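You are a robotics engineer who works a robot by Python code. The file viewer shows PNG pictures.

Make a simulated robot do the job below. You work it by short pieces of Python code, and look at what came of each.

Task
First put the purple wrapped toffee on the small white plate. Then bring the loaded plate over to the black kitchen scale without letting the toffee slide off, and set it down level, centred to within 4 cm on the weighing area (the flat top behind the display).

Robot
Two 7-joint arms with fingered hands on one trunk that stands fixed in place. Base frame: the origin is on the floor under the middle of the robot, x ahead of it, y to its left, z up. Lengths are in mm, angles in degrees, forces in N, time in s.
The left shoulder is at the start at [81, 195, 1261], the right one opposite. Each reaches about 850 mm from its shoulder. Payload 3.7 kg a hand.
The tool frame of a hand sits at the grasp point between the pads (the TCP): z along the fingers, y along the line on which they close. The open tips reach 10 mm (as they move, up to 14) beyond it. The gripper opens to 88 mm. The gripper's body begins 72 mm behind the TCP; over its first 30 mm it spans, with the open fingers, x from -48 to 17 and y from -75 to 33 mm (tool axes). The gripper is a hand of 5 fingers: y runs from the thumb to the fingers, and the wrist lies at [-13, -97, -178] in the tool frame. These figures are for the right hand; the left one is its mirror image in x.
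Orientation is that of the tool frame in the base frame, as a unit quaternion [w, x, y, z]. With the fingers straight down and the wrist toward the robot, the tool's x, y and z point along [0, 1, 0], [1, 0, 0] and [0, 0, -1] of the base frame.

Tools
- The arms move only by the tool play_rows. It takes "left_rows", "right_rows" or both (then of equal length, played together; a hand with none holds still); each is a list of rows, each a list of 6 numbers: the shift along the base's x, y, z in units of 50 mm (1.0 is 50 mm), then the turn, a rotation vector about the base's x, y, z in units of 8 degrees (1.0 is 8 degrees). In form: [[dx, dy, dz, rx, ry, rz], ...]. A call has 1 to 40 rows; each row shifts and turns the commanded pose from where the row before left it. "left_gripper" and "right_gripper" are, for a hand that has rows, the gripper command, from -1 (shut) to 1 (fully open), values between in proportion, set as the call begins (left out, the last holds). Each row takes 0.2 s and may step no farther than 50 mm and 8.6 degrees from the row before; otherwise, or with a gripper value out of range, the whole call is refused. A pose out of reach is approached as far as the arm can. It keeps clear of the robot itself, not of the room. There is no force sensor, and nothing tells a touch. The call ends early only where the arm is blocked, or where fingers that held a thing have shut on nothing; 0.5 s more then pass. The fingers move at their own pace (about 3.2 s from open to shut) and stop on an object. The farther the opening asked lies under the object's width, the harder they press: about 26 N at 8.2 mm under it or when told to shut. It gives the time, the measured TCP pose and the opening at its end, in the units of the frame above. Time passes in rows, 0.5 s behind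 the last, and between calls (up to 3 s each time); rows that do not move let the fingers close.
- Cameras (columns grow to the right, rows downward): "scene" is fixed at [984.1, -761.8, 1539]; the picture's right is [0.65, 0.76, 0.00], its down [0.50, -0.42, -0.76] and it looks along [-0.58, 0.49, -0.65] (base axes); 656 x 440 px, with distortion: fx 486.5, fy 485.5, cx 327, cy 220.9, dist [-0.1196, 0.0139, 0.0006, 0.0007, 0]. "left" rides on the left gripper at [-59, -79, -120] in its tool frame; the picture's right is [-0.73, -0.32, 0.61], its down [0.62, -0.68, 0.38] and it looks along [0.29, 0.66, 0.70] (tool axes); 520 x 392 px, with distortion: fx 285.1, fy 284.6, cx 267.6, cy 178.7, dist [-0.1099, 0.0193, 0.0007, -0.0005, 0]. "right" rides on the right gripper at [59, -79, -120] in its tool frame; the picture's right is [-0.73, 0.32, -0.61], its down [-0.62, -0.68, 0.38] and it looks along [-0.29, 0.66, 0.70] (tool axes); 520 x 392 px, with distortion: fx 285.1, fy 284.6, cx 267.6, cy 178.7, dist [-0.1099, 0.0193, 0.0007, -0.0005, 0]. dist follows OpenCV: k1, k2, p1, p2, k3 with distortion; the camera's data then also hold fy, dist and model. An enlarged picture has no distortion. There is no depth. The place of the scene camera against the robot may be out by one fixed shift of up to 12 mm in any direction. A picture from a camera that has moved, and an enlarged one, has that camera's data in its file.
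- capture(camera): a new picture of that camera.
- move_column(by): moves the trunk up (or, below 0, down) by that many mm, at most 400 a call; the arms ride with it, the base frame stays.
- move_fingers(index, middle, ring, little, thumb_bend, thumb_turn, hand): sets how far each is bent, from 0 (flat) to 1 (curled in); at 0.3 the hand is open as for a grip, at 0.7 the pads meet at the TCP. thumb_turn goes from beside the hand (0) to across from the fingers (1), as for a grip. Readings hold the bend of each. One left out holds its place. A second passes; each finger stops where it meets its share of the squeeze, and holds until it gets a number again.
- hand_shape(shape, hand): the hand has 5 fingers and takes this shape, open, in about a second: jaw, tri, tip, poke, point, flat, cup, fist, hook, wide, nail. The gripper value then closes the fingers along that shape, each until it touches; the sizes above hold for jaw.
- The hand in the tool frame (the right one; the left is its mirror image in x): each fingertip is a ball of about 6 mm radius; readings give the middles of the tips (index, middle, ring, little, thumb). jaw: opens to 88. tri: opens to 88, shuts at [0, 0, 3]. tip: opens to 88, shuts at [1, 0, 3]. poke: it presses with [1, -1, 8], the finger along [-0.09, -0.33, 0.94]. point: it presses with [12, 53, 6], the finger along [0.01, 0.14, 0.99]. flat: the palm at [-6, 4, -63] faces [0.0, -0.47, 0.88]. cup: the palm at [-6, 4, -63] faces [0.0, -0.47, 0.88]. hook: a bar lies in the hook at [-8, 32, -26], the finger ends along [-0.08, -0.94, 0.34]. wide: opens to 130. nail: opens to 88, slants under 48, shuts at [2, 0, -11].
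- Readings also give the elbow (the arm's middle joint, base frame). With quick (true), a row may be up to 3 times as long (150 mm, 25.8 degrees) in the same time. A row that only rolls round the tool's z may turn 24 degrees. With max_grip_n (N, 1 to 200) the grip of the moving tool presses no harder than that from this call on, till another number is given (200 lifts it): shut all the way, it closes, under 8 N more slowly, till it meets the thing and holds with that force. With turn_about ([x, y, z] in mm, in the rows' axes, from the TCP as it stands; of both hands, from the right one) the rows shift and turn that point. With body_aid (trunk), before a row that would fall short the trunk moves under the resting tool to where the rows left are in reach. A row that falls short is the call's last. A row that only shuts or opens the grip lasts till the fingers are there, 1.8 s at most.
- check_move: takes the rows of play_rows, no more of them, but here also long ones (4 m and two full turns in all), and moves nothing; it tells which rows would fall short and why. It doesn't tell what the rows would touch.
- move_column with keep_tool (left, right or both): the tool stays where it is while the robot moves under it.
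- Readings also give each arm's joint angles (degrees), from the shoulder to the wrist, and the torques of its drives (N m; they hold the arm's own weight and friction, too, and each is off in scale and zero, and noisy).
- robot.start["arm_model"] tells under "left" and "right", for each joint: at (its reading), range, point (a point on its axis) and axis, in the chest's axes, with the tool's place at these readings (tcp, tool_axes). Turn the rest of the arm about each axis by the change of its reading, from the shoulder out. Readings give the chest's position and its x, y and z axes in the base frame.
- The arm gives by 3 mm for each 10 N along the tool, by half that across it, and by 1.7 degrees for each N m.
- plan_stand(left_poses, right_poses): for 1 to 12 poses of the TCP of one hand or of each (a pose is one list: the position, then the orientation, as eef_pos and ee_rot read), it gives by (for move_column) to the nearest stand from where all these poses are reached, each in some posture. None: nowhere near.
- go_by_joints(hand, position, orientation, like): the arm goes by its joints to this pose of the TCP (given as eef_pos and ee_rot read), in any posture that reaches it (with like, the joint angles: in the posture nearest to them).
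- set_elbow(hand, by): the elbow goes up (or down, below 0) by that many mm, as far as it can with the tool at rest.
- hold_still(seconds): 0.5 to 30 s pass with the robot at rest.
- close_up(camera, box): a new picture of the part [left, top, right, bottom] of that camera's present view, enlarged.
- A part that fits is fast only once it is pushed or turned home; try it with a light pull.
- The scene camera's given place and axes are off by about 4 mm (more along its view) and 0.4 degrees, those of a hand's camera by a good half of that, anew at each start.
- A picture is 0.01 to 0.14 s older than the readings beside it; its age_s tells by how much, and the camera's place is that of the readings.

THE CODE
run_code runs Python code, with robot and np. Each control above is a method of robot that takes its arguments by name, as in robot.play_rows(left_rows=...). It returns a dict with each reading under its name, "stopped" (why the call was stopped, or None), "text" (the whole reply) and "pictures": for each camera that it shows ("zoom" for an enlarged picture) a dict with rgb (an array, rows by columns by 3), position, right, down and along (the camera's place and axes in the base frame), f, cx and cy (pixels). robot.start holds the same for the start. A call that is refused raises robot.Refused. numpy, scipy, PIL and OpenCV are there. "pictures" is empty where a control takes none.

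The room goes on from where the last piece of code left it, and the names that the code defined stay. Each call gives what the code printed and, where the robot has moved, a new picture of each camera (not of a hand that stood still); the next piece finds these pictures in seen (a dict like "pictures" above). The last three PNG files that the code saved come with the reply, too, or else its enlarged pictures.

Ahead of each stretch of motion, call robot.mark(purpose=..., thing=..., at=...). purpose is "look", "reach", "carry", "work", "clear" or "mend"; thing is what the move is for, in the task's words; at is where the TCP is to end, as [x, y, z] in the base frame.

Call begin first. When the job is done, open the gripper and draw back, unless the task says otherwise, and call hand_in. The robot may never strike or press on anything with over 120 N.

Request:
begin()

```text
The code runs in /workdir/runs/start0.
time_s: 0.0
left_eef_pos: [473.3, -62.8, 1152.9]
left_ee_rot: [0.0, 0.707, 0.707, -0.001]
left_gripper_width: 87.5
left_shape: jaw
left_bend: [0.3, 0.3, 0.3, 0.3, 0.3, 0.97]
left_fingertips: [[-5.3, 49.3, 2.8], [9.1, 49.8, 2.3], [23.0, 49.3, 0.2], [35.7, 48.0, -16.2], [-0.2, -50.5, 0.9]]
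left_joint angles: [98.7, 14.8, -79.7, 115.7, 59.9, -104.0, 94.0]
left_joint torques: [15.01, -1.4, 7.29, -0.5, -0.55, -0.05, -0.01]
left_elbow: [410.2, 253.2, 1284.8]
right_eef_pos: [337.7, -499.8, 1097.7]
right_ee_rot: [-0.001, 0.707, 0.707, 0.0]
right_gripper_width: 87.8
right_shape: jaw
right_bend: [0.3, 0.3, 0.3, 0.3, 0.3, 0.97]
right_fingertips: [[5.0, 48.7, 2.1], [-9.2, 49.4, 3.4], [-23.2, 49.4, 0.1], [-36.3, 48.1, -16.8], [-0.6, -50.2, 0.7]]
right_joint angles: [5.6, 146.7, -58.0, 123.6, 58.7, 19.3, 60.3]
right_joint torques: [4.86, 13.22, 2.13, -2.15, 0.13, 0.35, -0.07]
right_elbow: [96.1, -398.9, 1526.0]
trunk travel left (down, up): [-279.0, 137.0]
chest position: [61.3, -0.4, 1262.9]
chest axes: [[0.9946, -0.0004, -0.1037], [0.0004, 1.0, 0.0], [0.1037, 0.0, 0.9946]]
at 0 s; pictures: scene, right, left
```

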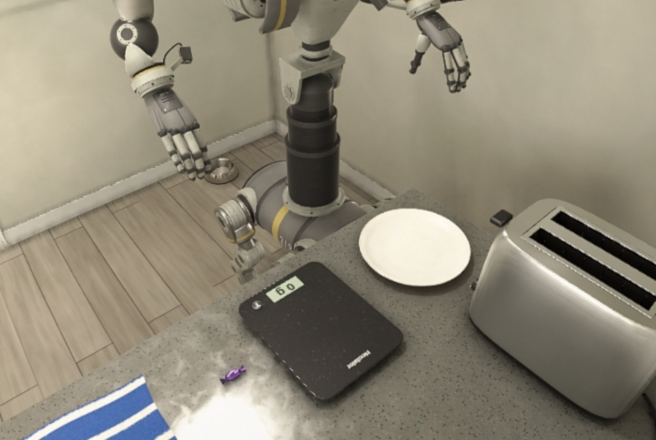

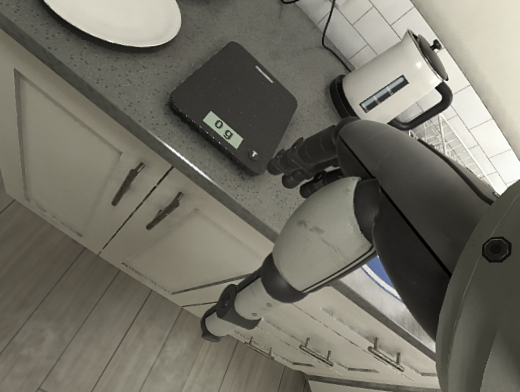

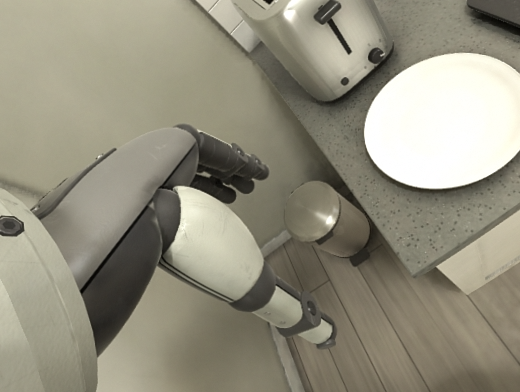

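```python
import numpy as np, cv2, json
from PIL import Image
S=robot.start
print(S.keys())
for k,p in S['pictures'].items():
    print(k,{a:(b if a!='rgb' else b.shape) for a,b in p.items()})
    Image.fromarray(p['rgb']).resize((p['rgb'].shape[1]*2,p['rgb'].shape[0]*2),Image.LANCZOS).save(f's_{k}.png')
print(S['arm_model'])
```

```text
dict_keys(['stopped', 'text', 'time_s', 'left_eef_pos', 'left_ee_rot', 'left_gripper_width', 'left_shape', 'left_bend', 'left_fingertips', 'left_joint angles', 'left_joint torques', 'left_elbow', 'right_eef_pos', 'right_ee_rot', 'right_gripper_width', 'right_shape', 'right_bend', 'right_fingertips', 'right_joint angles', 'right_joint torques', 'right_elbow', 'trunk travel left (down, up)', 'chest position', 'chest axes', 'pictures', 'arm_model'])
scene {'position': array([ 984.1, -761.8, 1539. ]), 'right': array([0.6473, 0.7622, 0.    ]), 'down': array([ 0.4969, -0.422 , -0.7583]), 'along': array([-0.5779,  0.4908, -0.652 ]), 'f': 486.5, 'cx': 327.0, 'cy': 220.9, 'fy': 485.5, 'dist': array([-0.1196,  0.0139,  0.0006,  0.0007,  0.    ]), 'model': 'radial', 'age_s': 0.042, 'rgb': (440, 656, 3)}
right {'position': array([ 258.5, -439.6, 1218.6]), 'right': array([ 0.3224, -0.7261,  0.6073]), 'down': array([-0.6817, -0.6232, -0.3832]), 'along': array([ 0.6567, -0.2904, -0.6959]), 'f': 285.1, 'cx': 267.6, 'cy': 178.7, 'fy': 284.6, 'dist': array([-0.1099,  0.0193,  0.0007, -0.0005,  0.    ]), 'model': 'radial', 'age_s': 0.024, 'rgb': (392, 520, 3)}
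left {'position': array([ 395. , -124.4, 1275.3]), 'right': array([-0.3231, -0.7265, -0.6065]), 'down': array([-0.6821,  0.623 , -0.3829]), 'along': array([ 0.656 ,  0.29  , -0.6968]), 'f': 285.1, 'cx': 267.6, 'cy': 178.7, 'fy': 284.6, 'dist': array([-0.1099,  0.0193,  0.0007, -0.0005,  0.    ]), 'model': 'radial', 'age_s': 0.015, 'rgb': (392, 520, 3)}
{'left': {'at': [98.73, 14.81, -79.7, 115.68, 59.88, -103.96, 94.04], 'range': [[-66.0, 170.0], [-23.0, 147.0], [-147.0, 147.0], [2.0, 144.0], [-164.0, 164.0], [-115.0, 115.0], [-172.0, 172.0]], 'point': [[20.0, 125.0, 0.0], [20.0, 195.0, 0.0], [115.4, 220.5, 14.7], [344.6, 251.6, 55.3], [352.3, 150.9, 74.9], [307.5, -51.3, 102.0], [344.9, -51.3, 61.8]], 'axis': [[0.0, -1.0, 0.0], [-0.1519, 0.0, 0.9884], [-0.9555, -0.2557, -0.1468], [0.1946, -0.1729, -0.9655], [0.2145, 0.968, -0.1301], [-0.7303, 0.0705, -0.6795], [-0.6812, 0.0001, 0.7321]], 'slides': [False, False, False, False, False, False, False], 'tcp': [422.2, -63.9, -64.8], 'tool_axes': [[0.0001, 1.0, 0.0], [0.9946, -0.0001, 0.1034], [0.1034, 0.0, -0.9946]]}, 'right': {'at': [5.63, 146.67, -58.01, 123.57, 58.69, 19.33, 60.27], 'range': [[-66.0, 170.0], [-23.0, 147.0], [-147.0, 147.0], [2.0, 144.0], [-164.0, 164.0], [-115.0, 115.0], [-172.0, 172.0]], 'point': [[20.0, -125.0, 0.0], [20.0, -195.0, 0.0], [11.8, -249.9, 83.0], [9.9, -399.1, 264.4], [68.7, -452.8, 199.4], [177.9, -512.7, 31.6], [215.4, -512.6, -8.6]], 'axis': [[0.0, -1.0, 0.0], [-0.9952, 0.0, -0.0981], [-0.082, -0.5495, 0.8315], [0.8155, 0.4426, 0.3729], [0.5227, -0.2866, -0.8029], [0.6361, -0.496, 0.5911], [0.6811, 0.0008, -0.7322]], 'slides': [False, False, False, False, False, False, False], 'tcp': [292.6, -499.9, -135.2], 'tool_axes': [[-0.0005, 1.0, 0.0006], [0.9947, 0.0004, 0.1033], [0.1033, 0.0007,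 -0.9947]]}}
at 0 s; pictures: s_scene.png, s_right.png, s_left.png
```

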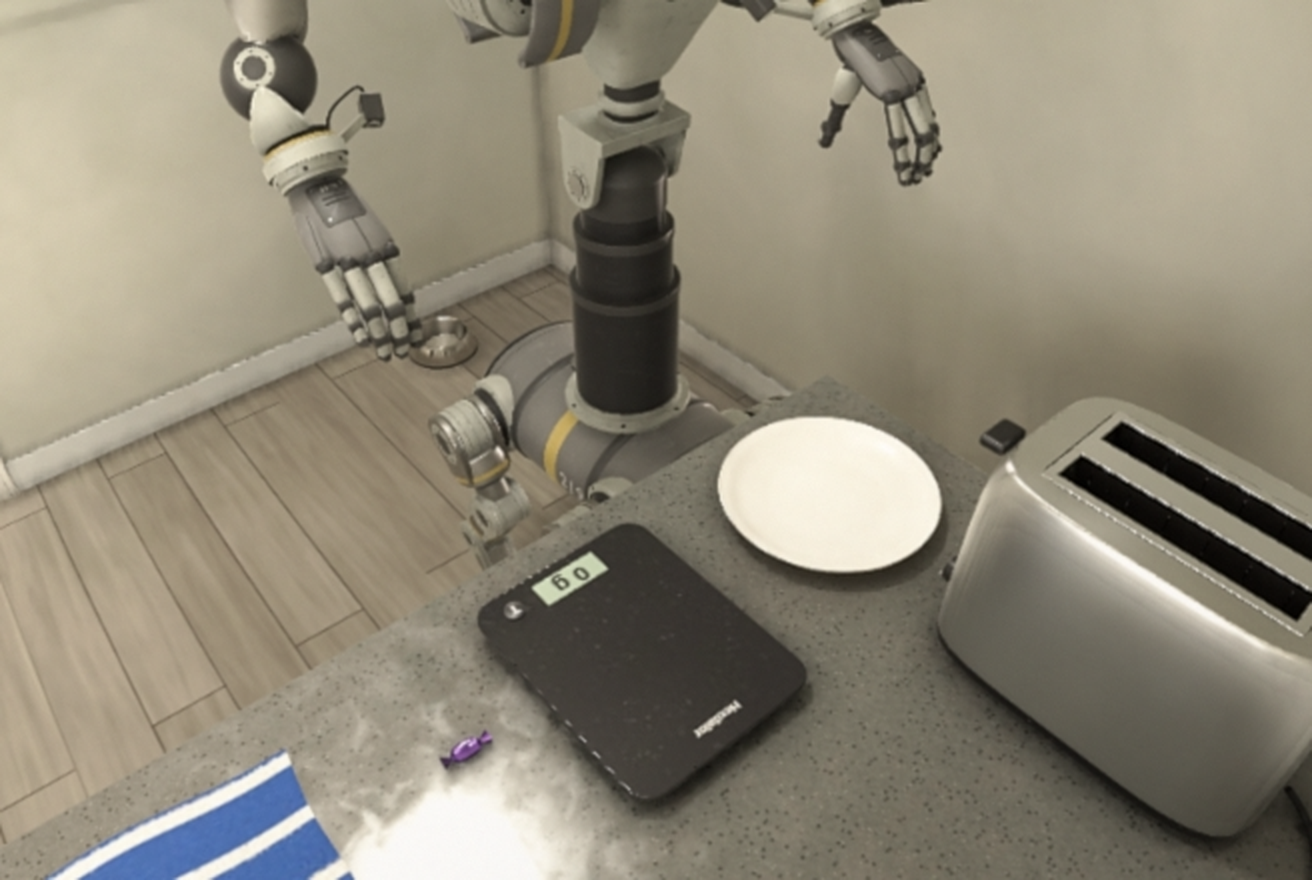

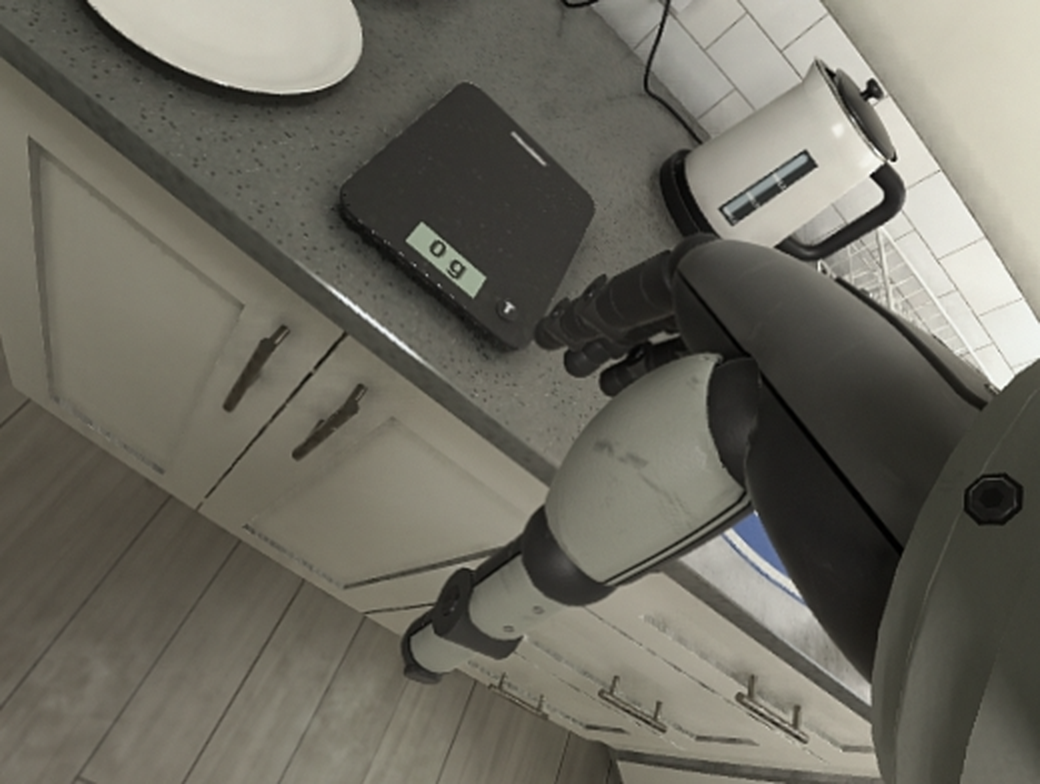

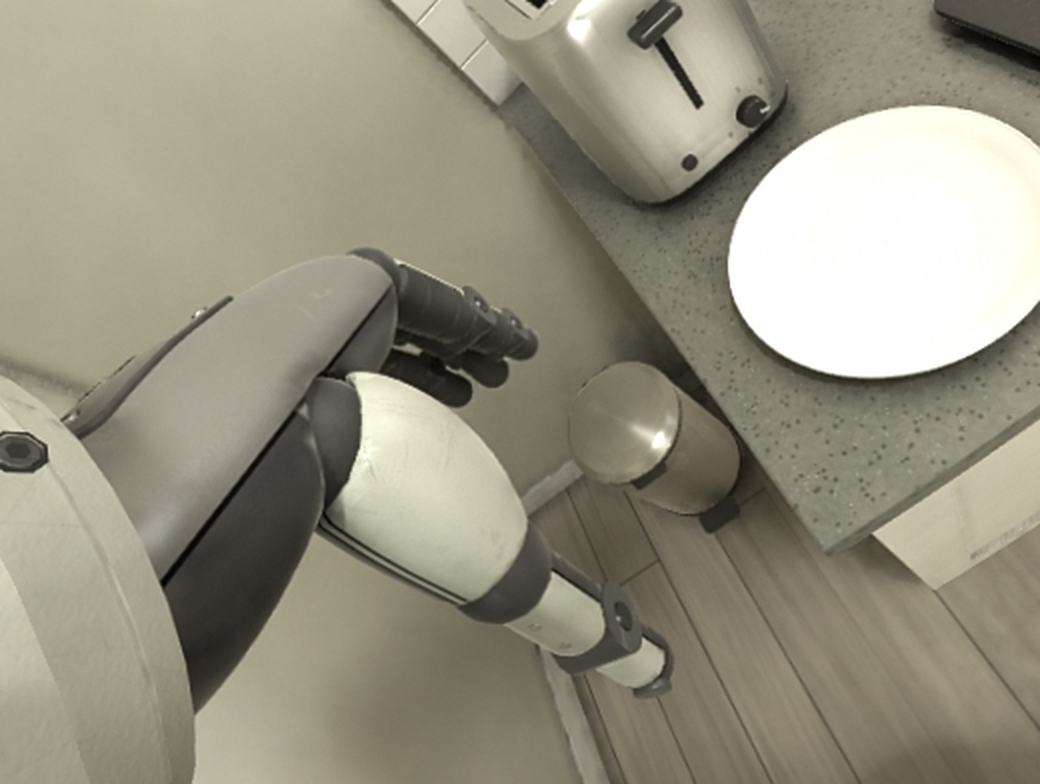

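```python
Z={}
for n,(c,b) in dict(toffee=('scene',[205,352,265,396]),plate=('scene',[345,190,495,300]),scale=('scene',[225,250,420,410])).items():
    r=robot.close_up(camera=c,box=b); Z[n]=r['pictures']['zoom']
    print(n,{a:(b if a!='rgb' else b.shape) for a,b in Z[n].items()})
```

```text
toffee {'position': array([ 984.1, -761.8, 1539. ]), 'right': array([0.6473, 0.7622, 0.    ]), 'down': array([ 0.4969, -0.422 , -0.7583]), 'along': array([-0.5779,  0.4908, -0.652 ]), 'f': 4606.0, 'cx': 1216.7, 'cy': -1257.3, 'age_s': 0.042, 'rgb': (444, 656, 3)}
plate {'position': array([ 984.1, -761.8, 1539. ]), 'right': array([0.6473, 0.7622, 0.    ]), 'down': array([ 0.4969, -0.422 , -0.7583]), 'along': array([-0.5779,  0.4908, -0.652 ]), 'f': 1926.5, 'cx': -45.9, 'cy': 124.6, 'age_s': 0.042, 'rgb': (444, 656, 3)}
scale {'position': array([ 984.1, -761.8, 1539. ]), 'right': array([0.6473, 0.7622, 0.    ]), 'down': array([ 0.4969, -0.422 , -0.7583]), 'along': array([-0.5779,  0.4908, -0.652 ]), 'f': 1309.3, 'cx': 340.7, 'cy': -78.6, 'age_s': 0.042, 'rgb': (444, 656, 3)}
at 0 s; pictures: 002_zoom.png, 003_zoom.png, 004_zoom.png
```

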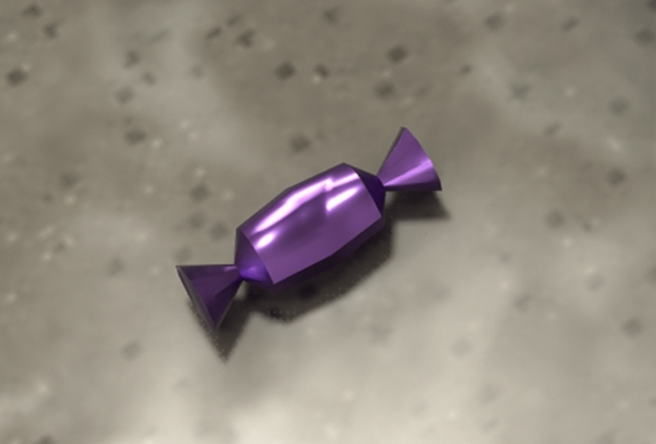

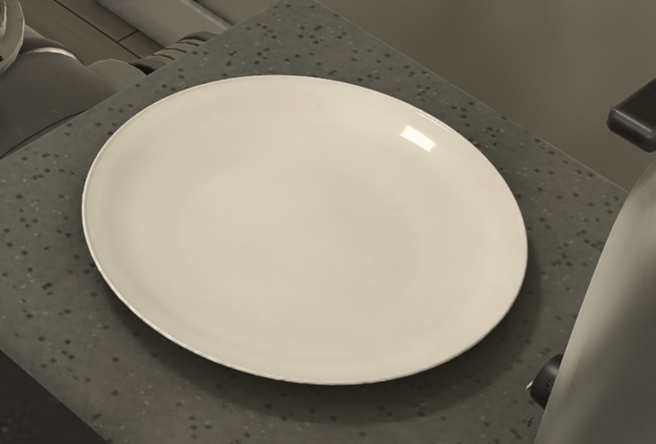

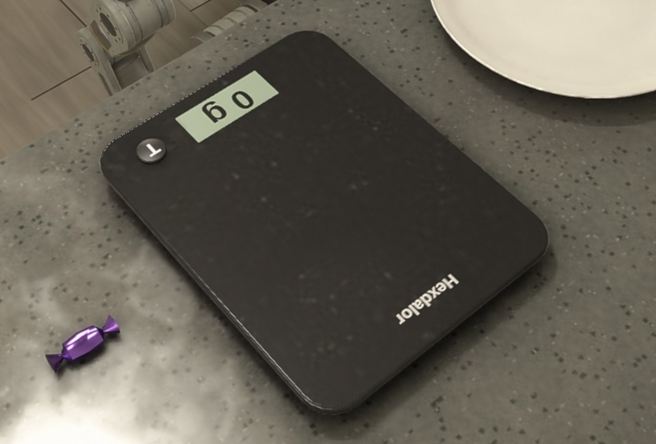

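```python
for n,(c,b) in dict(rplate=('right',[20,0,200,100]),rscale=('right',[155,30,315,190]),lplate=('left',[350,30,520,290])).items():
    r=robot.close_up(camera=c,box=b); Z[n]=r['pictures']['zoom']
    print(n,{a:(b if a!='rgb' else b.shape) for a,b in Z[n].items()})
```

```text
rplate {'position': array([ 258.5, -439.6, 1218.6]), 'right': array([ 0.3224, -0.7261,  0.6073]), 'down': array([-0.6817, -0.6232, -0.3832]), 'along': array([ 0.6567, -0.2904, -0.6959]), 'f': 696.9, 'cx': 687.5, 'cy': 542.8, 'age_s': 0.024, 'rgb': (392, 520, 3)}
rscale {'position': array([ 258.5, -439.6, 1218.6]), 'right': array([ 0.3224, -0.7261,  0.6073]), 'down': array([-0.6817, -0.6232, -0.3832]), 'along': array([ 0.6567, -0.2904, -0.6959]), 'f': 664.0, 'cx': 340.3, 'cy': 364.6, 'age_s': 0.024, 'rgb': (392, 520, 3)}
lplate {'position': array([ 395. , -124.4, 1275.3]), 'right': array([-0.3231, -0.7265, -0.6065]), 'down': array([-0.6821,  0.623 , -0.3829]), 'along': array([ 0.656 ,  0.29  , -0.6968]), 'f': 381.7, 'cx': 77.3, 'cy': 225.7, 'age_s': 0.015, 'rgb': (392, 520, 3)}
at 0 s; pictures: 005_zoom.png, 006_zoom.png, 007_zoom.png
```

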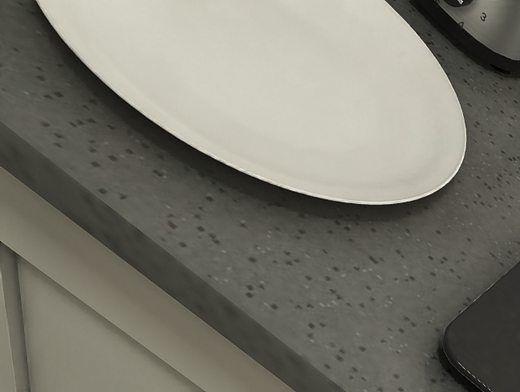

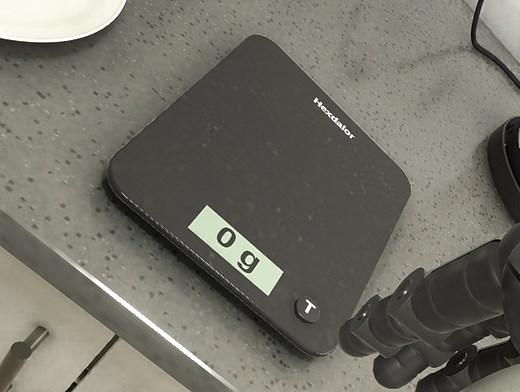

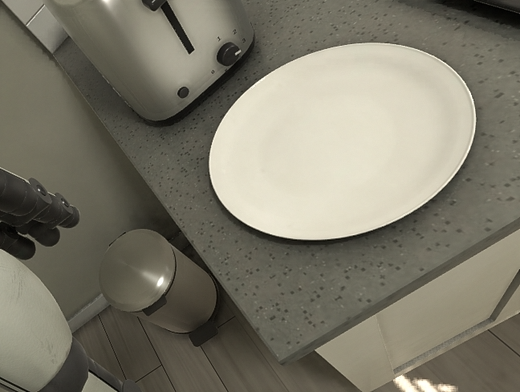

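```python
from scipy.optimize import least_squares
from scipy.spatial.transform import Rotation as Rot
np.set_printoptions(precision=1,suppress=True,linewidth=160)
def ray(p,uv):
    uv=np.array(uv,float).reshape(-1,2)
    K=np.array([[p['f'],0,p['cx']],[0,p.get('fy',p['f']),p['cy']],[0,0,1]])
    d=np.array(p.get('dist',np.zeros(5)),float)
    n=cv2.undistortPoints(uv.reshape(-1,1,2),K,d).reshape(-1,2)
    v=n[:,:1]*p['right']+n[:,1:]*p['down']+p['along']
    return v/np.linalg.norm(v,axis=1,keepdims=True)
def proj(p,X):
    X=np.array(X,float).reshape(-1,3)-p['position']
    c=np.stack([X@p['right'],X@p['down'],X@p['along']],1)
    K=np.array([[p['f'],0,p['cx']],[0,p.get('fy',p['f']),p['cy']],[0,0,1]])
    d=np.array(p.get('dist',np.zeros(5)),float)
    return cv2.projectPoints(c,np.zeros(3),np.zeros(3),K,d)[0].reshape(-1,2)
def onz(p,uv,z):
    v=ray(p,uv); t=(z-p['position'][2])/v[:,2]
    return p['position']+v*t[:,None]
def tri(obs):
    A=np.zeros((3,3));b=np.zeros(3);L=[]
    for p,uv in obs:
        v=ray(p,uv)[0];M=np.eye(3)-np.outer(v,v);A+=M;b+=M@p['position'];L.append((M,p['position']))
    X=np.linalg.solve(A,b)
    return X,[round(float(np.linalg.norm(M@(X-o))),1) for M,o in L]
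a=Z['scale'];b=Z['rscale']
for n,u,v in [('disp',(175,118),(268,295)),('disp',(198,142),(283,272)),('disp',(278,92),(207,206)),('disp',(255,70),(188,228)),('T',(152,149),(309,307)),('H',(454,278),(316,101)),('r',(399,321),(353,137))]:
    print(n,tri([(a,u),(b,v)]))
print('corner',tri([(Z['plate'],(291,-7)),(Z['lplate'],(280,360))]), tri([(S['pictures']['scene'],(413,188)),(Z['lplate'],(280,360))]))
def rimpts(p,thr,seed):
    g=cv2.cvtColor(p['rgb'],cv2.COLOR_RGB2GRAY)
    m=(g>thr).astype(np.uint8)
    n,l=cv2.connectedComponents(m); m=(l==l[seed[1],seed[0]]).astype(np.uint8)
    c=max(cv2.findContours(m,cv2.RETR_EXTERNAL,cv2.CHAIN_APPROX_NONE)[0],key=len).reshape(-1,2)
    h,w=g.shape
    return c[(c[:,0]>2)&(c[:,1]>2)&(c[:,0]<w-3)&(c[:,1]<h-3)][::4]
obs=[(Z['plate'],rimpts(Z['plate'],135,(300,230))),(Z['rplate'],rimpts(Z['rplate'],135,(300,100))),(Z['lplate'],rimpts(Z['lplate'],165,(340,140)))]
def res(x,obs=obs):
    return np.concatenate([np.linalg.norm(onz(p,c,x[2])[:,:2]-x[:2],axis=1)-x[3] for p,c in obs])
for o in [obs,obs[:2],obs[1:],obs[::2]]:
    s=least_squares(lambda x:res(x,o),[550,-150,900,90]);print(s.x,np.std(s.fun))
```

```text
disp (array([ 526. , -499.1,  938.5]), [3.2, 3.2])
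disp (array([ 549.4, -499.2,  937.9]), [3.1, 3.1])
disp (array([ 548.8, -439.9,  938.1]), [2.1, 2.1])
disp (array([ 525.3, -439.8,  938.3]), [2.0, 2.0])
T (array([ 538.7, -523.8,  940.7]), [3.3, 3.3])
H (array([ 713. , -449.6,  936.6]), [2.0, 2.0])
r (array([ 713.5, -488.5,  936.6]), [3.1, 3.1])
corner (array([469.8, -87. , 919.4]), [0.9, 0.9]) (array([470.8, -86. , 919. ]), [0.4, 0.4])
[ 603.  -230.9  939.3   98.8] 1.2660553523102713
[ 602.9 -230.8  939.4   99.3] 1.1647025204572639
[ 603.1 -231.   939.    97.8] 0.44773087795485633
[ 602.9 -231.3  939.3   99.1] 1.306234732392876
at 0 s; pictures: none, as the robot has not moved
```

```python
for n,(c,b) in dict(rh=('scene',[110,70,250,190]),lh=('scene',[385,0,495,100]),rt=('right',[180,110,400,350])).items():
    r=robot.close_up(camera=c,box=b); Z[n]=r['pictures']['zoom']
print(onz(Z['scale'],[(100,165),(112,132),(290,33),(325,33),(545,222),(545,255),(352,408),(312,408),(104,180)],938))
print(onz(Z['lplate'],[(280,360),(519,216),(45,45)],919))
print(onz(Z['rplate'],[(0,122),(340,390)],919),onz(Z['rscale'],[(0,210),(235,390)],919))
```

```text
[[ 526.  -555.6  938. ]
 [ 509.6 -536.8  938. ]
 [ 513.9 -405.1  938. ]
 [ 528.5 -388.   938. ]
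 [ 720.1 -388.7  938. ]
 [ 735.  -404.7  938. ]
 [ 734.6 -542.6  938. ]
 [ 721.9 -557.6  938. ]
 [ 536.8 -559.7  938. ]]
[[ 470.5  -86.3  919. ]
 [ 471.8 -269.7  919. ]
 [1167.3  -81.   919. ]]
[[ 469.8 -213.6  919. ]
 [ 469.9 -371.4  919. ]] [[ 470.7 -365.6  919. ]
 [ 473.7 -513.5  919. ]]
at 0 s; pictures: 008_zoom.png, 009_zoom.png, 010_zoom.png
```

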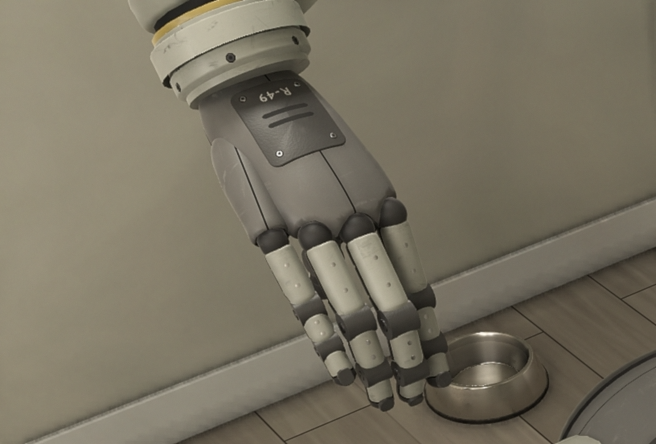

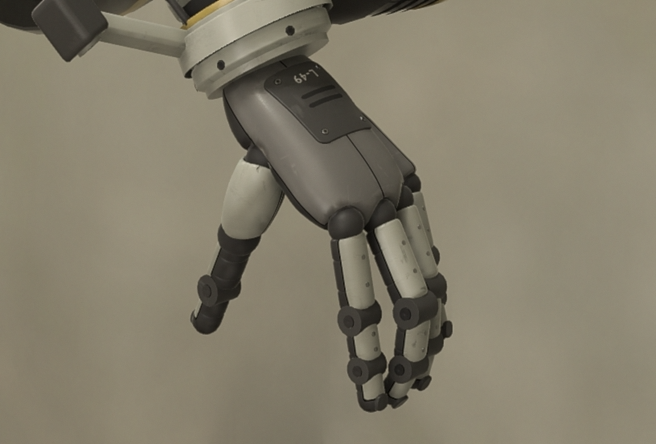

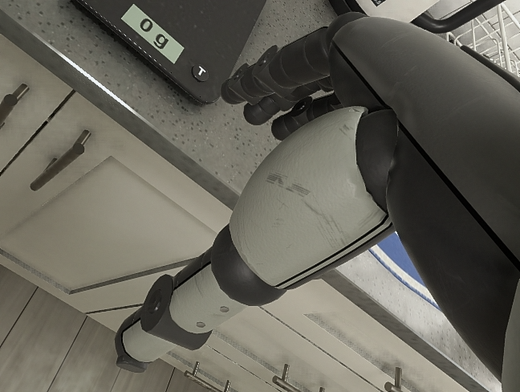

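```python
def Rq(q): return Rot.from_quat([q[1],q[2],q[3],q[0]])
def qR(R): q=R.as_quat(); return [float(q[3]),float(q[0]),float(q[1]),float(q[2])]
Lp=np.array(S['left_eef_pos']);LR=Rq(S['left_ee_rot']);Rp=np.array(S['right_eef_pos']);RR=Rq(S['right_ee_rot'])
def adj(p,x):
    q=dict(p);q['position']=p['position']+x[:3];R=Rot.from_rotvec(np.radians(x[3:6]))
    for k in('right','down','along'):q[k]=R.apply(p[k])
    return q
print(proj(Z['lh'],Lp+LR.apply(S['left_fingertips'])))
print(proj(Z['rh'],Rp+RR.apply(S['right_fingertips'])))
pairs=[((175,118),(268,295)),((198,142),(283,272)),((278,92),(207,206)),((255,70),(188,228)),((152,149),(309,307)),((454,278),(316,101)),((399,321),(353,137))]
lt=Lp+LR.apply(S['left_fingertips']);rt=Rp+RR.apply(S['right_fingertips'])
tips=[('lh',lt[4],(205,322)),('lh',lt[0],(371,401)),('rh',rt[0],(439,377)),('rh',rt[1],(413,395)),('rh',rt[2],(382,399)),('rh',rt[3],(343,376))]
def pr(p,uv,X):
    v=ray(p,uv)[0];d=X-p['position'];return d-v*(d@v)
def f(x):
    o=[]
    sc=lambda n:adj(Z[n],x[:6]); rc=lambda n:adj(Z[n],x[6:12]); lc=lambda n:adj(Z[n],x[12:18])
    for u,v in pairs:
        X,_=tri([(sc('scale'),u),(rc('rscale'),v)]);o+=list(pr(sc('scale'),u,X)*2)
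    for n,X,uv in tips:o+=list(pr(sc(n),uv,X)/1.5)
    X,_=tri([(adj(S['pictures']['scene'],x[:6]),(413,188)),(lc('lplate'),(280,360))]);o+=list(pr(lc('lplate'),(280,360),X))
    ob=[(sc('plate'),obs[0][1]),(rc('rplate'),obs[1][1]),(lc('lplate'),obs[2][1])]
    o+=list(res(x[18:22],ob)*0.4)
    o+=list(x[:3]/7)+list(x[3:6]/0.4)+list(x[6:9]/2)+list(x[9:12]/0.25)+list(x[12:15]/2)+list(x[15:18]/0.25)
    return np.array(o)
s=least_squares(f,np.r_[np.zeros(18),603,-231,939,98]);CAL=s.x
with np.printoptions(precision=2):print(CAL, s.cost)
sc=lambda p:adj(p,CAL[:6])
for u,v in pairs: print(tri([(sc(Z['scale']),u),(adj(Z['rscale'],CAL[6:12]),v)]))
print('corner',tri([(sc(S['pictures']['scene']),(413,188)),(adj(Z['lplate'],CAL[12:18]),(280,360))]))
for n,X,uv in tips:print(pr(sc(Z[n]),uv,X))
def ontool(p,uv,P,R,x):
    v=R.inv().apply(ray(p,uv)[0]);o=R.inv().apply(p['position']-P);return o+v*(x-o[0])/v[0]
for n,uv,x in [('iMCP',(345,222),-12),('iPIP',(357,318),-9),('iDIP',(365,368),-7),('itip',(371,401),-5),('tbase',(262,155),0),('tMCP',(238,240),0),('tIP',(217,288),0),('ttip',(205,322),0)]:
    print(n,ontool(sc(Z['lh']),uv,Lp,LR,x))
```

```text
[[381.9 418.9]
 [403.8 408.6]
 [423.6 394.6]
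 [446.3 350.1]
 [216.7 337.3]]
[[450.8 389.1]
 [423.9 404.2]
 [394.3 410.3]
 [358.4 388.6]
 [334.8 299.6]]
[   2.08    5.48    0.21   -0.39   -0.31   -0.04   -0.28   -1.63    0.08   -0.04    0.1    -0.19    0.47    1.25    0.83    0.24   -0.12    0.02  608.33
 -230.11  933.96   99.5 ] 8.75831970415966
(array([ 530.4, -500.1,  933.9]), [0.3, 0.3])
(array([ 554. , -500.3,  933.6]), [0.2, 0.2])
(array([ 553.8, -440.6,  933.4]), [0.2, 0.2])
(array([ 530.3, -440.4,  933.3]), [0.3, 0.3])
(array([ 543. , -525. ,  936.5]), [0.2, 0.2])
(array([ 718.4, -450.8,  933.3]), [0.4, 0.4])
(array([ 718.6, -489.9,  933.4]), [0.4, 0.4])
corner (array([474.5, -81.9, 909.2]), [0.6, 0.6])
[0.2 0.6 0.9]
[ 0.3  0.  -0.3]
[-0.  -0.4 -0.2]
[-0.8 -0.3  0.8]
[-0.1 -0.3 -0. ]
[ 0.6  0.4 -0.7]
iMCP [-12.   25.1 -70. ]
iPIP [ -9.   37.  -31.9]
iDIP [ -7.   44.1 -11.4]
itip [-5.  48.7  2.7]
tbase [  0.  -31.5 -79.1]
tMCP [  0.  -38.4 -40.1]
tIP [  0.  -46.8 -15.4]
ttip [  0.  -51.3   2.2]
at 0 s; pictures: none, as the robot has not moved
```

```python
def zoom(c,b): return robot.close_up(camera=c,box=[int(v) for v in b])['pictures']['zoom']
def zoom_at(c,p,X,half):
    u=proj(p,X)[0];h,w=p['rgb'].shape[:2]
    return zoom(c,[max(0,u[0]-half*1.4),max(0,u[1]-half),min(w,u[0]+half*1.4),min(h,u[1]+half)])
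def top(p,c,z,half=25,s=0.4):
    g=np.arange(-half,half,s);X,Y=np.meshgrid(g+c[0],g+c[1])
    uv=proj(p,np.c_[X.ravel(),Y.ravel(),np.full(X.size,z)]).astype(np.float32).reshape(len(g),len(g),2)
    return cv2.remap(p['rgb'],uv[...,0],uv[...,1],cv2.INTER_CUBIC)
def hp(im):
    g=cv2.cvtColor(im,cv2.COLOR_RGB2GRAY).astype(np.float32);return cv2.GaussianBlur(g,(0,0),1.5)-cv2.GaussianBlur(g,(0,0),8)
def match(pa,pb,c,z,h=14,m=12,s=0.4):
    A=hp(top(pa,c,z,h+m,s));B=hp(top(pb,c,z,h+m,s));k=int(m/s)
    r=cv2.matchTemplate(B,A[k:-k,k:-k],cv2.TM_CCOEFF_NORMED);_,mx,_,l=cv2.minMaxLoc(r)
    d=(np.array(l)-k)*s
    return mx,d,proj(pa,[c[0],c[1],z])[0],proj(pb,[c[0]+d[0],c[1]+d[1],z])[0]
IDX=dict(scene=slice(0,6),right=slice(6,12),left=slice(12,18))
P0=S['pictures'];M=[]
for c in [(500,-115),(500,-160),(500,-310),(500,-350),(560,-355),(690,-345),(780,-350),(800,-450),(700,-115),(560,-110),(840,-400),(500,-590)]:
    zs={}
    for cam in IDX:
        pa=adj(P0[cam],CAL[IDX[cam]]);u=proj(pa,[*c,912])[0];h,w=pa['rgb'].shape[:2]
        if 12<u[0]<w-12 and 12<u[1]<h-12: zs[cam]=zoom_at(cam,pa,[*c,912],36)
    ks=list(zs)
    for i in range(len(ks)):
        for j in range(i+1,len(ks)):
            a_,b_=ks[i],ks[j]
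            mx,d,ua,ub=match(adj(zs[a_],CAL[IDX[a_]]),adj(zs[b_],CAL[IDX[b_]]),c,912)
            print(c,a_,b_,round(mx,2),d)
            if mx>0.55:M.append((a_,zs[a_],ua,b_,zs[b_],ub))
Image.fromarray(top(sc(Z['toffee']),onz(sc(Z['toffee']),(311,226),918)[0],918,30,0.1)).save('t.png')
print(onz(sc(Z['toffee']),[(311,226),(238,272),(384,185),(197,298),(422,158)],918))
```

```text
(500, -115) scene left 0.99 [ 0.4 -1.6]
(500, -160) scene left 0.18 [-12.   -5.2]
(500, -310) scene right 0.99 [ 3.6 -0.8]
(500, -350) scene right 0.98 [ 4.  -1.2]
(560, -355) scene right 0.97 [ 4.4 -0.8]
(690, -345) scene right 0.99 [ 4.4 -0.8]
(690, -345) scene left 0.99 [ 2.8 -2. ]
(690, -345) right left 0.95 [-1.6 -1.6]
(780, -350) scene right 0.98 [ 4.8 -0.8]
(780, -350) scene left 0.98 [ 2.8 -1.6]
(780, -350) right left 0.97 [-2.  -0.8]
(800, -450) scene right 0.97 [ 6.  -1.2]
(700, -115) scene left 0.2 [ 1.6 -0.4]
(560, -110) scene left 0.18 [ -4.  -10.4]
(840, -400) scene right 0.99 [ 5.6 -0.8]
(500, -590) scene right 0.88 [ 6.4 -2. ]
[[ 613.6 -618.9  918. ]
 [ 613.  -631.2  918. ]
 [ 614.8 -606.8  918. ]
 [ 612.8 -638.1  918. ]
 [ 614.7 -600.   918. ]]
at 0 s; pictures: t.png
```

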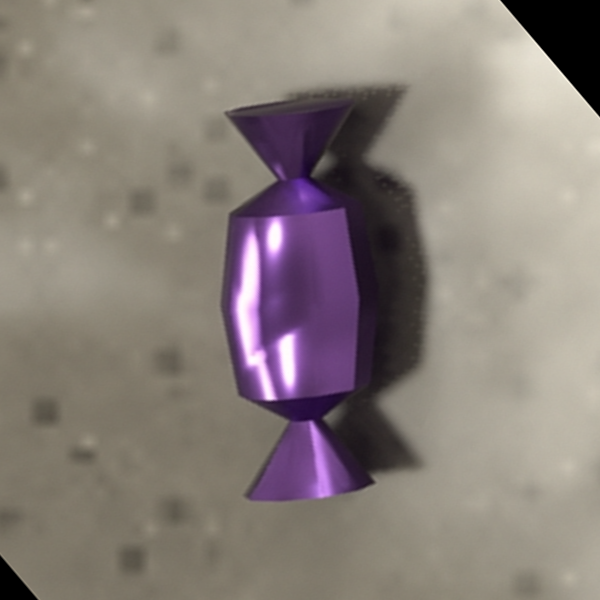

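```python
def f2(x):
    o=list(f(x[:22]))
    for a_,pa,ua,b_,pb,ub in M:
        o+=list((onz(adj(pa,x[IDX[a_]]),ua,x[22])-onz(adj(pb,x[IDX[b_]]),ub,x[22]))[0,:2]*3)
    return np.array(o)
s=least_squares(f2,np.r_[CAL[:22],914]);CAL=s.x
with np.printoptions(precision=2):print(CAL, s.cost, np.sqrt(np.diag(np.linalg.inv(s.jac.T@s.jac)))[18:])
ZC=CAL[22]
print('toffee',onz(sc(Z['toffee']),[(311,226),(238,272),(384,185),(197,298),(422,158)],ZC+5))
for u,v in pairs: print(tri([(sc(Z['scale']),u),(adj(Z['rscale'],CAL[6:12]),v)]))
def ori(az,th,roll=0):
    # tool z toward azimuth az, th degrees below level, thumb below
    a,t=np.radians([az,th]);z=np.array([np.cos(t)*np.cos(a),np.cos(t)*np.sin(a),-np.sin(t)]);y=np.array([np.sin(t)*np.cos(a),np.sin(t)*np.sin(a),np.cos(t)])
    return Rot.from_matrix(np.c_[np.cross(y,z),y,z])*Rot.from_euler('z',roll,degrees=True)
def pose(p,R):return [float(v) for v in p]+qR(R)
for n,kw in dict(
 toffee=dict(right_poses=[pose([614,-619,925],ori(0,90)),pose([608,-230,935],ori(0,90))]),
 one=dict(right_poses=[pose([520,-230,930],ori(0,15)),pose([550,-470,950],ori(0,15)),pose([550,-470,980],ori(0,5))]),
 oneL=dict(left_poses=[pose([520,-230,930],ori(0,15)),pose([550,-470,950],ori(0,15)),pose([550,-470,980],ori(0,5))]),
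 oneflip=dict(right_poses=[pose([520,-230,930],ori(0,15,180)),pose([550,-470,950],ori(0,15,180))]),
 two0=dict(left_poses=[pose([600,-140,930],ori(-60,35))],right_poses=[pose([600,-320,930],ori(60,35))]),
 two1=dict(left_poses=[pose([625,-375,950],ori(-60,35))],right_poses=[pose([625,-555,950],ori(60,35))]),
 two2=dict(left_poses=[pose([625,-375,950],ori(-70,35))],right_poses=[pose([600,-550,950],ori(40,35))]),
 ).items():
    r=robot.plan_stand(**kw);print(n,r['text'])
```

```text
[   2.63    4.66   -3.2    -0.15   -0.19    0.02   -0.46   -2.15    0.52    0.22    0.12   -0.26    0.69    1.65    0.82    0.26   -0.25   -0.22  608.15
 -230.15  935.28   99.42  915.09] 15.633404733116102 [1.04 1.23 1.25 0.32 1.31]
toffee [[ 615.2 -618.4  920.1]
 [ 614.7 -630.6  920.1]
 [ 616.4 -606.4  920.1]
 [ 614.4 -637.4  920.1]
 [ 616.2 -599.5  920.1]]
(array([ 530.3, -499.6,  933.8]), [0.1, 0.1])
(array([ 553.9, -499.7,  933.4]), [0.0, 0.0])
(array([ 553.8, -440.1,  933.5]), [0.3, 0.3])
(array([ 530.2, -439.9,  933.5]), [0.5, 0.5])
(array([ 542.8, -524.4,  936.2]), [0.0, 0.0])
(array([ 718.2, -450.5,  933.6]), [0.7, 0.7])
(array([ 718.4, -489.5,  933.5]), [0.1, 0.1])
toffee by: -200.0
one by: -100.0
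oneL by: None
oneflip by: 0.0
two0 by: -100.0
two1 by: None
two2 by: -200.0
at 0 s; pictures: scene
```

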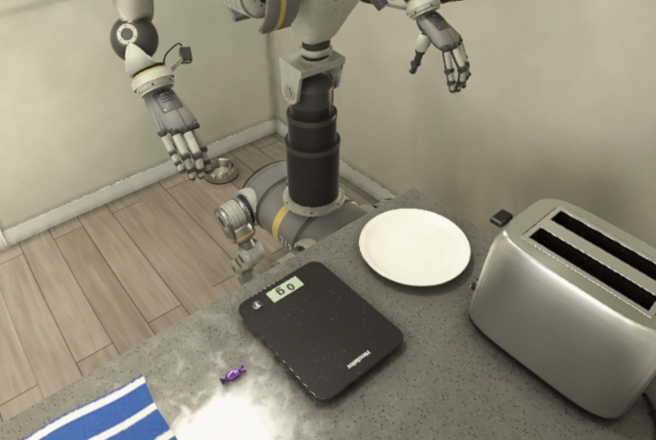

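```python
import time
def by(**kw):
    t=robot.plan_stand(**kw)['text'];return t.split(':')[1].strip()
def rimpose(hand,c,phi,z,th=22,off=15,r=88):
    a=np.radians(phi);p=[c[0]+r*np.cos(a),c[1]+r*np.sin(a),z]
    return np.array(p),ori(phi-180+(off if hand=='left' else -off),th,180)
t0=time.time()
for phi in [80,90,95,100,110,120,130]:
    print('L',phi,by(left_poses=[pose(*rimpose('left',(635,-465),phi,948))]))
for phi in [230,240,250,255,260,270]:
    print('R',phi,by(right_poses=[pose(*rimpose('right',(635,-465),phi,948))]))
for x in [760,780,800,830,860,900,940]:
    print('fwd',x,by(right_poses=[pose([x,-182,925],ori(0,90))]))
print(time.time()-t0)
AM=S['arm_model']
def fk(hand,q):
    m=AM[hand];T=np.eye(4);pts=[]
    for i in range(7):
        p=np.array(m['point'][i]);pts.append(T[:3,:3]@p+T[:3,3])
        R=Rot.from_rotvec(np.array(m['axis'][i])/np.linalg.norm(m['axis'][i])*np.radians(q[i]-m['at'][i])).as_matrix()
        A=np.eye(4);A[:3,:3]=R;A[:3,3]=p-R@p;T=T@A
    return T[:3,:3]@m['tcp']+T[:3,3],T[:3,:3]@np.array(m['tool_axes']).T,np.array(pts)
for e in [2,10,20,30,40,60]:
    q=list(AM['right']['at']);q[3]=e;P=fk('right',q)[2];print(e,np.linalg.norm(P[5]-P[1]))
```

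```text
L 80 None
L 90 None
L 95 None
L 100 None
L 110 None
L 120 None
L 130 None
R 230 -100.0
R 240 -200.0
R 250 -200.0
R 255 -200.0
R 260 -200.0
R 270 -200.0
fwd 760 -100.0
fwd 780 -200.0
fwd 800 -200.0
fwd 830 -200.0
fwd 860 -200.0
fwd 900 -200.0
fwd 940 -200.0
1.336928129196167
2 641.0542607497758
10 642.8993526898676
20 640.8084370716052
30 633.848320947362
40 622.0722340978581
60 584.4687187781377
at 0 s; pictures: scene
```

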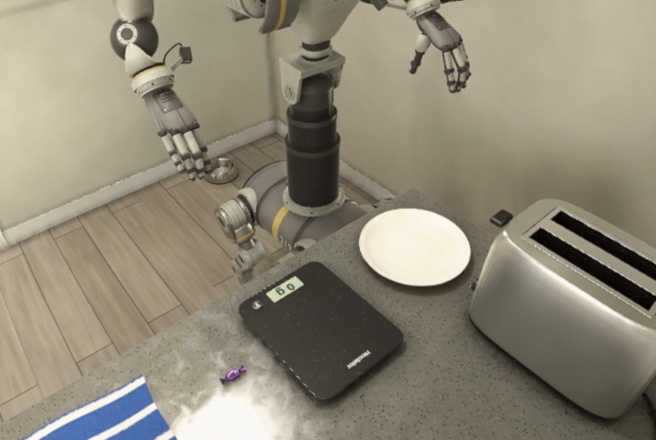

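```python
from scipy.spatial.transform import Slerp
from scipy.interpolate import PchipInterpolator
ST=dict(S)
def cur(h='right'): return np.array(ST[h+'_eef_pos'],float),Rq(ST[h+'_ee_rot'])
def path(wps,n,start=None,ease=True):
    W=[start or cur()]+[(np.array(p,float),R) for p,R in wps]
    d=[max(np.linalg.norm(b[0]-a[0]),np.degrees((b[1]*a[1].inv()).magnitude())*4,1e-3) for a,b in zip(W,W[1:])]
    t=np.r_[0,np.cumsum(d)];t/=t[-1]
    k=np.arange(n)+0.5;v=np.minimum(1,np.minimum(k,n-k)/max(1,min(3,n/3))) if ease else np.ones(n)
    u=np.clip(np.r_[0,np.cumsum(v)]/v.sum(),0,1)
    P=PchipInterpolator(t,np.array([w[0] for w in W]))(u);Q=Slerp(t,Rot.concatenate([w[1] for w in W]))(u)
    return [[float(x) for x in np.r_[(P[i+1]-P[i])/50,np.degrees((Q[i+1]*Q[i].inv()).as_rotvec())/8]] for i in range(n)]
def legs(wps,start=None):
    W=[start or cur()]+[(np.array(p,float),R) for p,R in wps]
    return [[float(x) for x in np.r_[(b[0]-a[0])/50,np.degrees((b[1]*a[1].inv()).as_rotvec())/8]] for a,b in zip(W,W[1:])]
def upd(r):
    ST.update(r)
    print('t',r['time_s'],'stopped',r['stopped'])
    for k in ['eef_pos','ee_rot','gripper_width','bend','fingertips','joint angles','joint torques','elbow']:print(' ',k,r.get('right_'+k))
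    print('  chest',r.get('chest position'),'left',r.get('left_eef_pos'))
    return r
for lean in [0,6,10,15]:
    Rt=Rot.from_euler('x',-lean,degrees=True)*ori(-3,90)
    print(lean,Rt.apply([-13,-97,-178]),robot.check_move(right_rows=legs([([615,-620,980],Rt),([615,-620,916],Rt),([615,-620,990],Rt),([608,-230,990],Rt),([608,-230,922],Rt)]))['text'])
```

```text
0 [-97.5  -7.9 178. ] right hand would fall short: row 1, 2, 3 (row 1: joint 1 at its end (1 is at the shoulder); short by 10.0 mm and 0.0 degrees; another posture of the arm reaches the last pose; with body_aid the robot looks for a place from which the rows are in reach)
right fingertips at the last pose, as now bent (base frame): [[658.0, -228.0, 920.0], [658.0, -242.0, 919.0], [657.0, -256.0, 922.0], [655.0, -269.0, 938.0], [559.0, -228.0, 921.0]]
6 [-97.5  10.7 177.9] right hand would fall short: row 2, 3 (row 2: joint 1 at its end (1 is at the shoulder); short by 59.0 mm and 0.0 degrees; another posture of the arm reaches the last pose; with body_aid the robot looks for a place from which the rows are in reach)
right fingertips at the last pose, as now bent (base frame): [[658.0, -228.0, 920.0], [658.0, -242.0, 920.0], [657.0, -256.0, 925.0], [655.0, -267.0, 942.0], [559.0, -228.0, 921.0]]
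10 [-97.5  23.1 176.7] right hand would fall short: row 2, 3, 5 (row 2: joint 1 at its end (1 is at the shoulder); short by 49.0 mm and 0.0 degrees; another posture of the arm reaches the last pose; with body_aid the robot looks for a place from which the rows are in reach)
right fingertips at the last pose, as now bent (base frame): [[658.0, -228.0, 920.0], [658.0, -242.0, 921.0], [657.0, -255.0, 927.0], [654.0, -265.0, 945.0], [559.0, -228.0, 921.0]]
15 [-97.5  38.4 174. ] right hand would fall short: row 2, 5 (row 2: joint 1 at its end (1 is at the shoulder); short by 38.0 mm and 0.0 degrees; another posture of the arm reaches the last pose; with body_aid the robot looks for a place from which the rows are in reach)
right fingertips at the last pose, as now bent (base frame): [[658.0, -228.0, 920.0], [658.0, -242.0, 922.0], [657.0, -255.0, 929.0], [655.0, -263.0, 948.0], [559.0, -228.0, 920.0]]
at 0 s; pictures: scene
```

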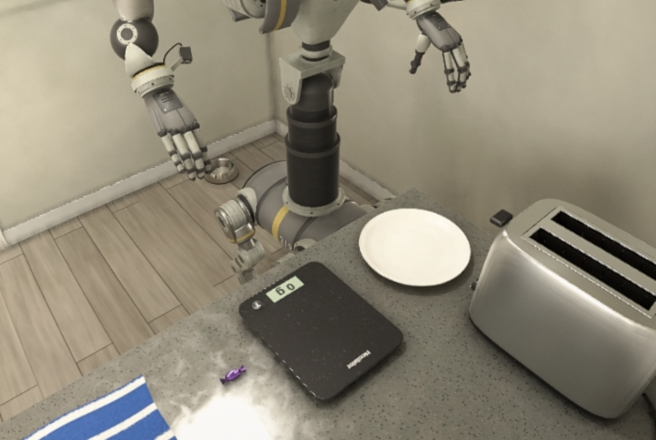

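```python
RNG=np.array(AM['right']['range'])
def chest(dz=0): return np.array(ST['chest position'])+[0,0,dz],np.array(ST['chest axes']).T
def fkb(q,dz=0):
    c,C=chest(dz);p,R,pts=fk('right',q);return c+C@p,Rot.from_matrix(C@R),c+pts@C.T
def ik(p,R,q0,dz=0,w=0.02,fix=None):
    def e(q):
        a,B,_=fkb(q,dz);o=np.r_[a-p,np.degrees((B*R.inv()).as_rotvec())*3,w*(q-q0)*0.1]
        if fix:o=np.r_[o,(q[fix[0]]-fix[1])]
        return o
    s=least_squares(e,np.clip(q0,RNG[:,0]+2.1,RNG[:,1]-2.1),bounds=(RNG[:,0]+2,RNG[:,1]-2),max_nfev=40)
    return s.x,np.linalg.norm(s.fun[:6])+(abs(s.fun[-1]) if fix else 0)
PS=dict(toffee=([615,-620,920],Rot.from_euler('x',-8,degrees=True)*ori(-3,90)),plate=([608,-230,925],ori(0,90)),far=([690,-230,935],ori(0,90)),grip=([465,-215,928],ori(-10,8,180)),place=([626,-378,945],ori(-75,10,180)))
t0=time.time()
for n,(p,R) in PS.items():
    print(n)
    for j3 in [-90,-60,-30,0,30]:
        got=[]
        for w3 in [(0,-50,0),(0,50,0),(120,60,-120),(-120,60,120),(120,60,60),(-120,60,-60),(50,-60,120),(-50,-60,-120)]:
            q,e=ik(np.array(p,float),R,np.array([40,20,j3,60,*w3],float),0,fix=(2,j3))
            if e<1.5 and not any(np.abs(q-g).max()<5 for g in got):got.append(q);print('  ',q,fkb(q)[2][3])
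    if time.time()-t0>100:break
print(time.time()-t0)
```

```text
toffee
   [ 75.4  61.3 -90.   42.1 105.1 -33.  -25.4] [ 255.3 -473.  1195.5]
   [ 75.4  61.3 -90.   42.  -74.8  33.  154.5] [ 255.4 -472.9 1195.5]
   [ 62.2  59.5 -60.   42.1  85.9 -40.2 -24.2] [ 248.1 -469.2 1167. ]
   [ 62.2  59.5 -60.   42.  -94.1  40.3 155.7] [ 248.3 -469.1 1167. ]
   [ 52.   54.  -30.   42.1  66.7 -48.5 -27.1] [ 248.7 -455.9 1135.3]
   [  52.1   53.9  -30.    42.  -113.3   48.5  152.8] [ 248.9 -455.8 1135.4]
   [ 48.1  44.5   0.   42.1  44.5 -57.3 -34.6] [ 262.7 -428.7 1105. ]
   [  48.2   44.5    0.    42.  -135.5   57.3  145.3] [ 262.9 -428.6 1105.2]
   [ 52.   33.1  30.   42.1  18.5 -63.9 -47. ] [ 293.8 -390.  1091.8]
   [  52.1   33.2   30.    42.  -161.5   63.9  132.9] [ 294.  -390.1 1092.1]
plate
   [ 75.8  53.1 -90.   99.3  41.8 -54.4  62.5] [ 291.2 -443.6 1183.7]
   [  75.8   53.1  -90.    99.3 -138.2   54.4 -117.5] [ 291.3 -443.5 1183.6]
   [ 54.1  49.4 -60.   99.3  37.  -64.   49. ] [ 267.1 -431.4 1114.5]
   [  54.1   49.4  -60.    99.3 -143.    64.  -131. ] [ 267.2 -431.2 1114.4]
   [ 36.1  36.  -30.   99.3  27.5 -74.9  30.8] [ 243.  -379.  1033.3]
   [  36.1   36.   -30.    99.3 -152.5   74.9 -149.2] [ 243.1 -378.8 1033.3]
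   [ 28.2   8.6  -0.   99.3   8.4 -84.5   1.4] [ 233.5 -245.5  967.7]
   [ 36.1 -20.8  30.   99.3 -14.3 -82.7 -31.5] [ 262.3  -91.4 1000. ]
far
   [ 79.8  42.4 -90.   78.1  52.1 -49.5  50.2] [ 336.7 -397.7 1187. ]
   [  79.8   42.3  -90.    78.1 -127.9   49.5 -129.9] [ 336.8 -397.6 1187. ]
   [ 62.1  38.7 -60.   78.1  41.8 -60.5  37.7] [ 318.5 -383.5 1119.7]
   [  62.1   38.7  -60.    78.1 -138.2   60.5 -142.4] [ 318.6 -383.4 1119.7]
   [ 48.   26.8 -30.   78.1  27.3 -70.8  21.3] [ 303.9 -332.2 1052.6]
   [  48.    26.8  -30.    78.1 -152.7   70.8 -158.7] [ 304.  -332.1 1052.7]
   [ 42.3   6.3  -0.   78.1   6.5 -77.6  -1.4] [ 301.4 -232.3 1012.3]
   [ 48.  -14.9  30.   78.1 -16.  -75.6 -25.7] [ 318.4 -124.1 1036.6]
grip
   [ 52.7  58.3 -90.  133.1   2.2 -81.8 -83.5] [ 227.  -463.  1123.8]
   [ 26.4  54.4 -60.  133.1  -1.1 -82.  -99.7] [ 170.3 -450.8 1064.6]
   [   2.6   37.4  -30.   133.1   -6.   -80.4 -125. ] [  90.8 -385.9  986.4]
place
   [ 75.8  37.7 -90.   73.   38.8 -92.3 -62.9] [ 345.6 -375.1 1163.7]
   [  75.8   37.6  -90.    73.  -141.2   92.3  117.1] [ 345.7 -375.  1163.7]
   [ 59.1  34.  -60.   73.   18.  -99.5 -76.2] [ 322.5 -360.2 1098.8]
   [  59.2   34.   -60.    73.  -162.    99.5  103.8] [ 322.6 -360.1 1098.9]
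   [  46.    22.4  -30.    73.    -8.1 -101.   -94. ] [ 302.7 -308.5 1037.7]
   [  40.8    3.3   -0.    73.   -38.1  -92.6 -113.7] [ 295.5 -214.9 1005.3]
   [ 40.8   3.3   0.   73.  141.9  92.6  66.3] [ 295.7 -214.9 1005.4]
   [  46.   -16.1   30.    73.   -65.   -75.5 -127.2] [ 309.5 -117.6 1029.6]
   [ 46.  -16.1  30.   73.  115.   75.5  52.8] [ 309.6 -117.7 1029.7]
7.12755274772644
at 0 s; pictures: none, as the robot has not moved
```

```python
Rt=Rot.from_euler('x',-6,degrees=True)*ori(-3,90)
q1,e=ik(np.array([612,-618,985.]),Rt,np.array([62,59,-60,42,86,-40,-24.]),fix=(2,-60));print(q1,e)
q0=np.array(S['right_joint angles'])
for t in np.linspace(0,1,11):
    p,R,pts=fkb(q0+(q1-q0)*t);print(round(t,1),p,pts[3],pts[5])
print('kettle',onz(adj(P0['right'],CAL[6:12]),[(332,95),(340,77),(345,118)],ZC))
print('toaster base',onz(adj(Z['lplate'],CAL[12:18]),[(158,126),(205,98),(252,55)],ZC))
print('knob',tri([(sc(Z['plate']),(540,385)),(adj(Z['lplate'],CAL[12:18]),(232,55))]))
print('lever',tri([(sc(P0['scene']),(501,217)),(adj(P0['left'],CAL[12:18]),(327,11))]))
```

```text
[ 67.1  64.9 -60.   49.9  84.4 -47.7 -19.1] 4.060577051584887e-05
0.0 [ 338.  -500.3 1098. ] [  98.5 -399.4 1524.9] [ 241.3 -513.  1275.9]
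0.1 [ 363.5 -556.3 1098.8] [  73.2 -434.9 1493.7] [ 249.3 -546.8 1266.1]
0.2 [ 384.3 -607.1 1095.5] [  55.8 -465.6 1455.9] [ 259.6 -577.3 1252.6]
0.3 [ 402.4 -650.4 1086.6] [  47.5 -490.7 1413.5] [ 273.7 -603.4 1236.2]
0.4 [ 420.4 -683.9 1072. ] [  49.1 -509.9 1369.3] [ 292.6 -624.4 1217.9]
0.5 [ 440.8 -705.8 1052.7] [  60.9 -522.6 1325.6] [ 317.2 -639.5 1199.2]
0.6 [ 465.7 -714.8 1031.2] [  82.1 -528.7 1285.1] [ 347.6 -647.9 1181.9]
0.7 [ 496.  -710.  1010.4] [ 111.8 -528.  1250. ] [ 383.6 -649.1 1167.9]
0.8 [ 531.6 -691.7  993.8] [ 148.2 -520.5 1222.3] [ 424.5 -642.7 1158.9]
0.9 [ 571.  -660.6  984.5] [ 189.1 -506.4 1203.6] [ 468.8 -628.6 1156.8]
1.0 [ 612. -618.  985.] [ 232.3 -486.  1194.7] [ 514.6 -606.8 1162.6]
kettle [[ 895.1 -628.6  915.1]
 [1006.7 -634.5  915.1]
 [ 860.9 -684.1  915.1]]
toaster base [[ 780.3 -135.8  915.1]
 [ 761.4 -198.3  915.1]
 [ 763.2 -267.2  915.1]]
knob (array([ 746.6, -243.1,  950.7]), [1.3, 1.3])
lever (array([ 741.1, -209.9, 1074.1]), [0.0, 0.0])
at 0 s; pictures: none, as the robot has not moved
```

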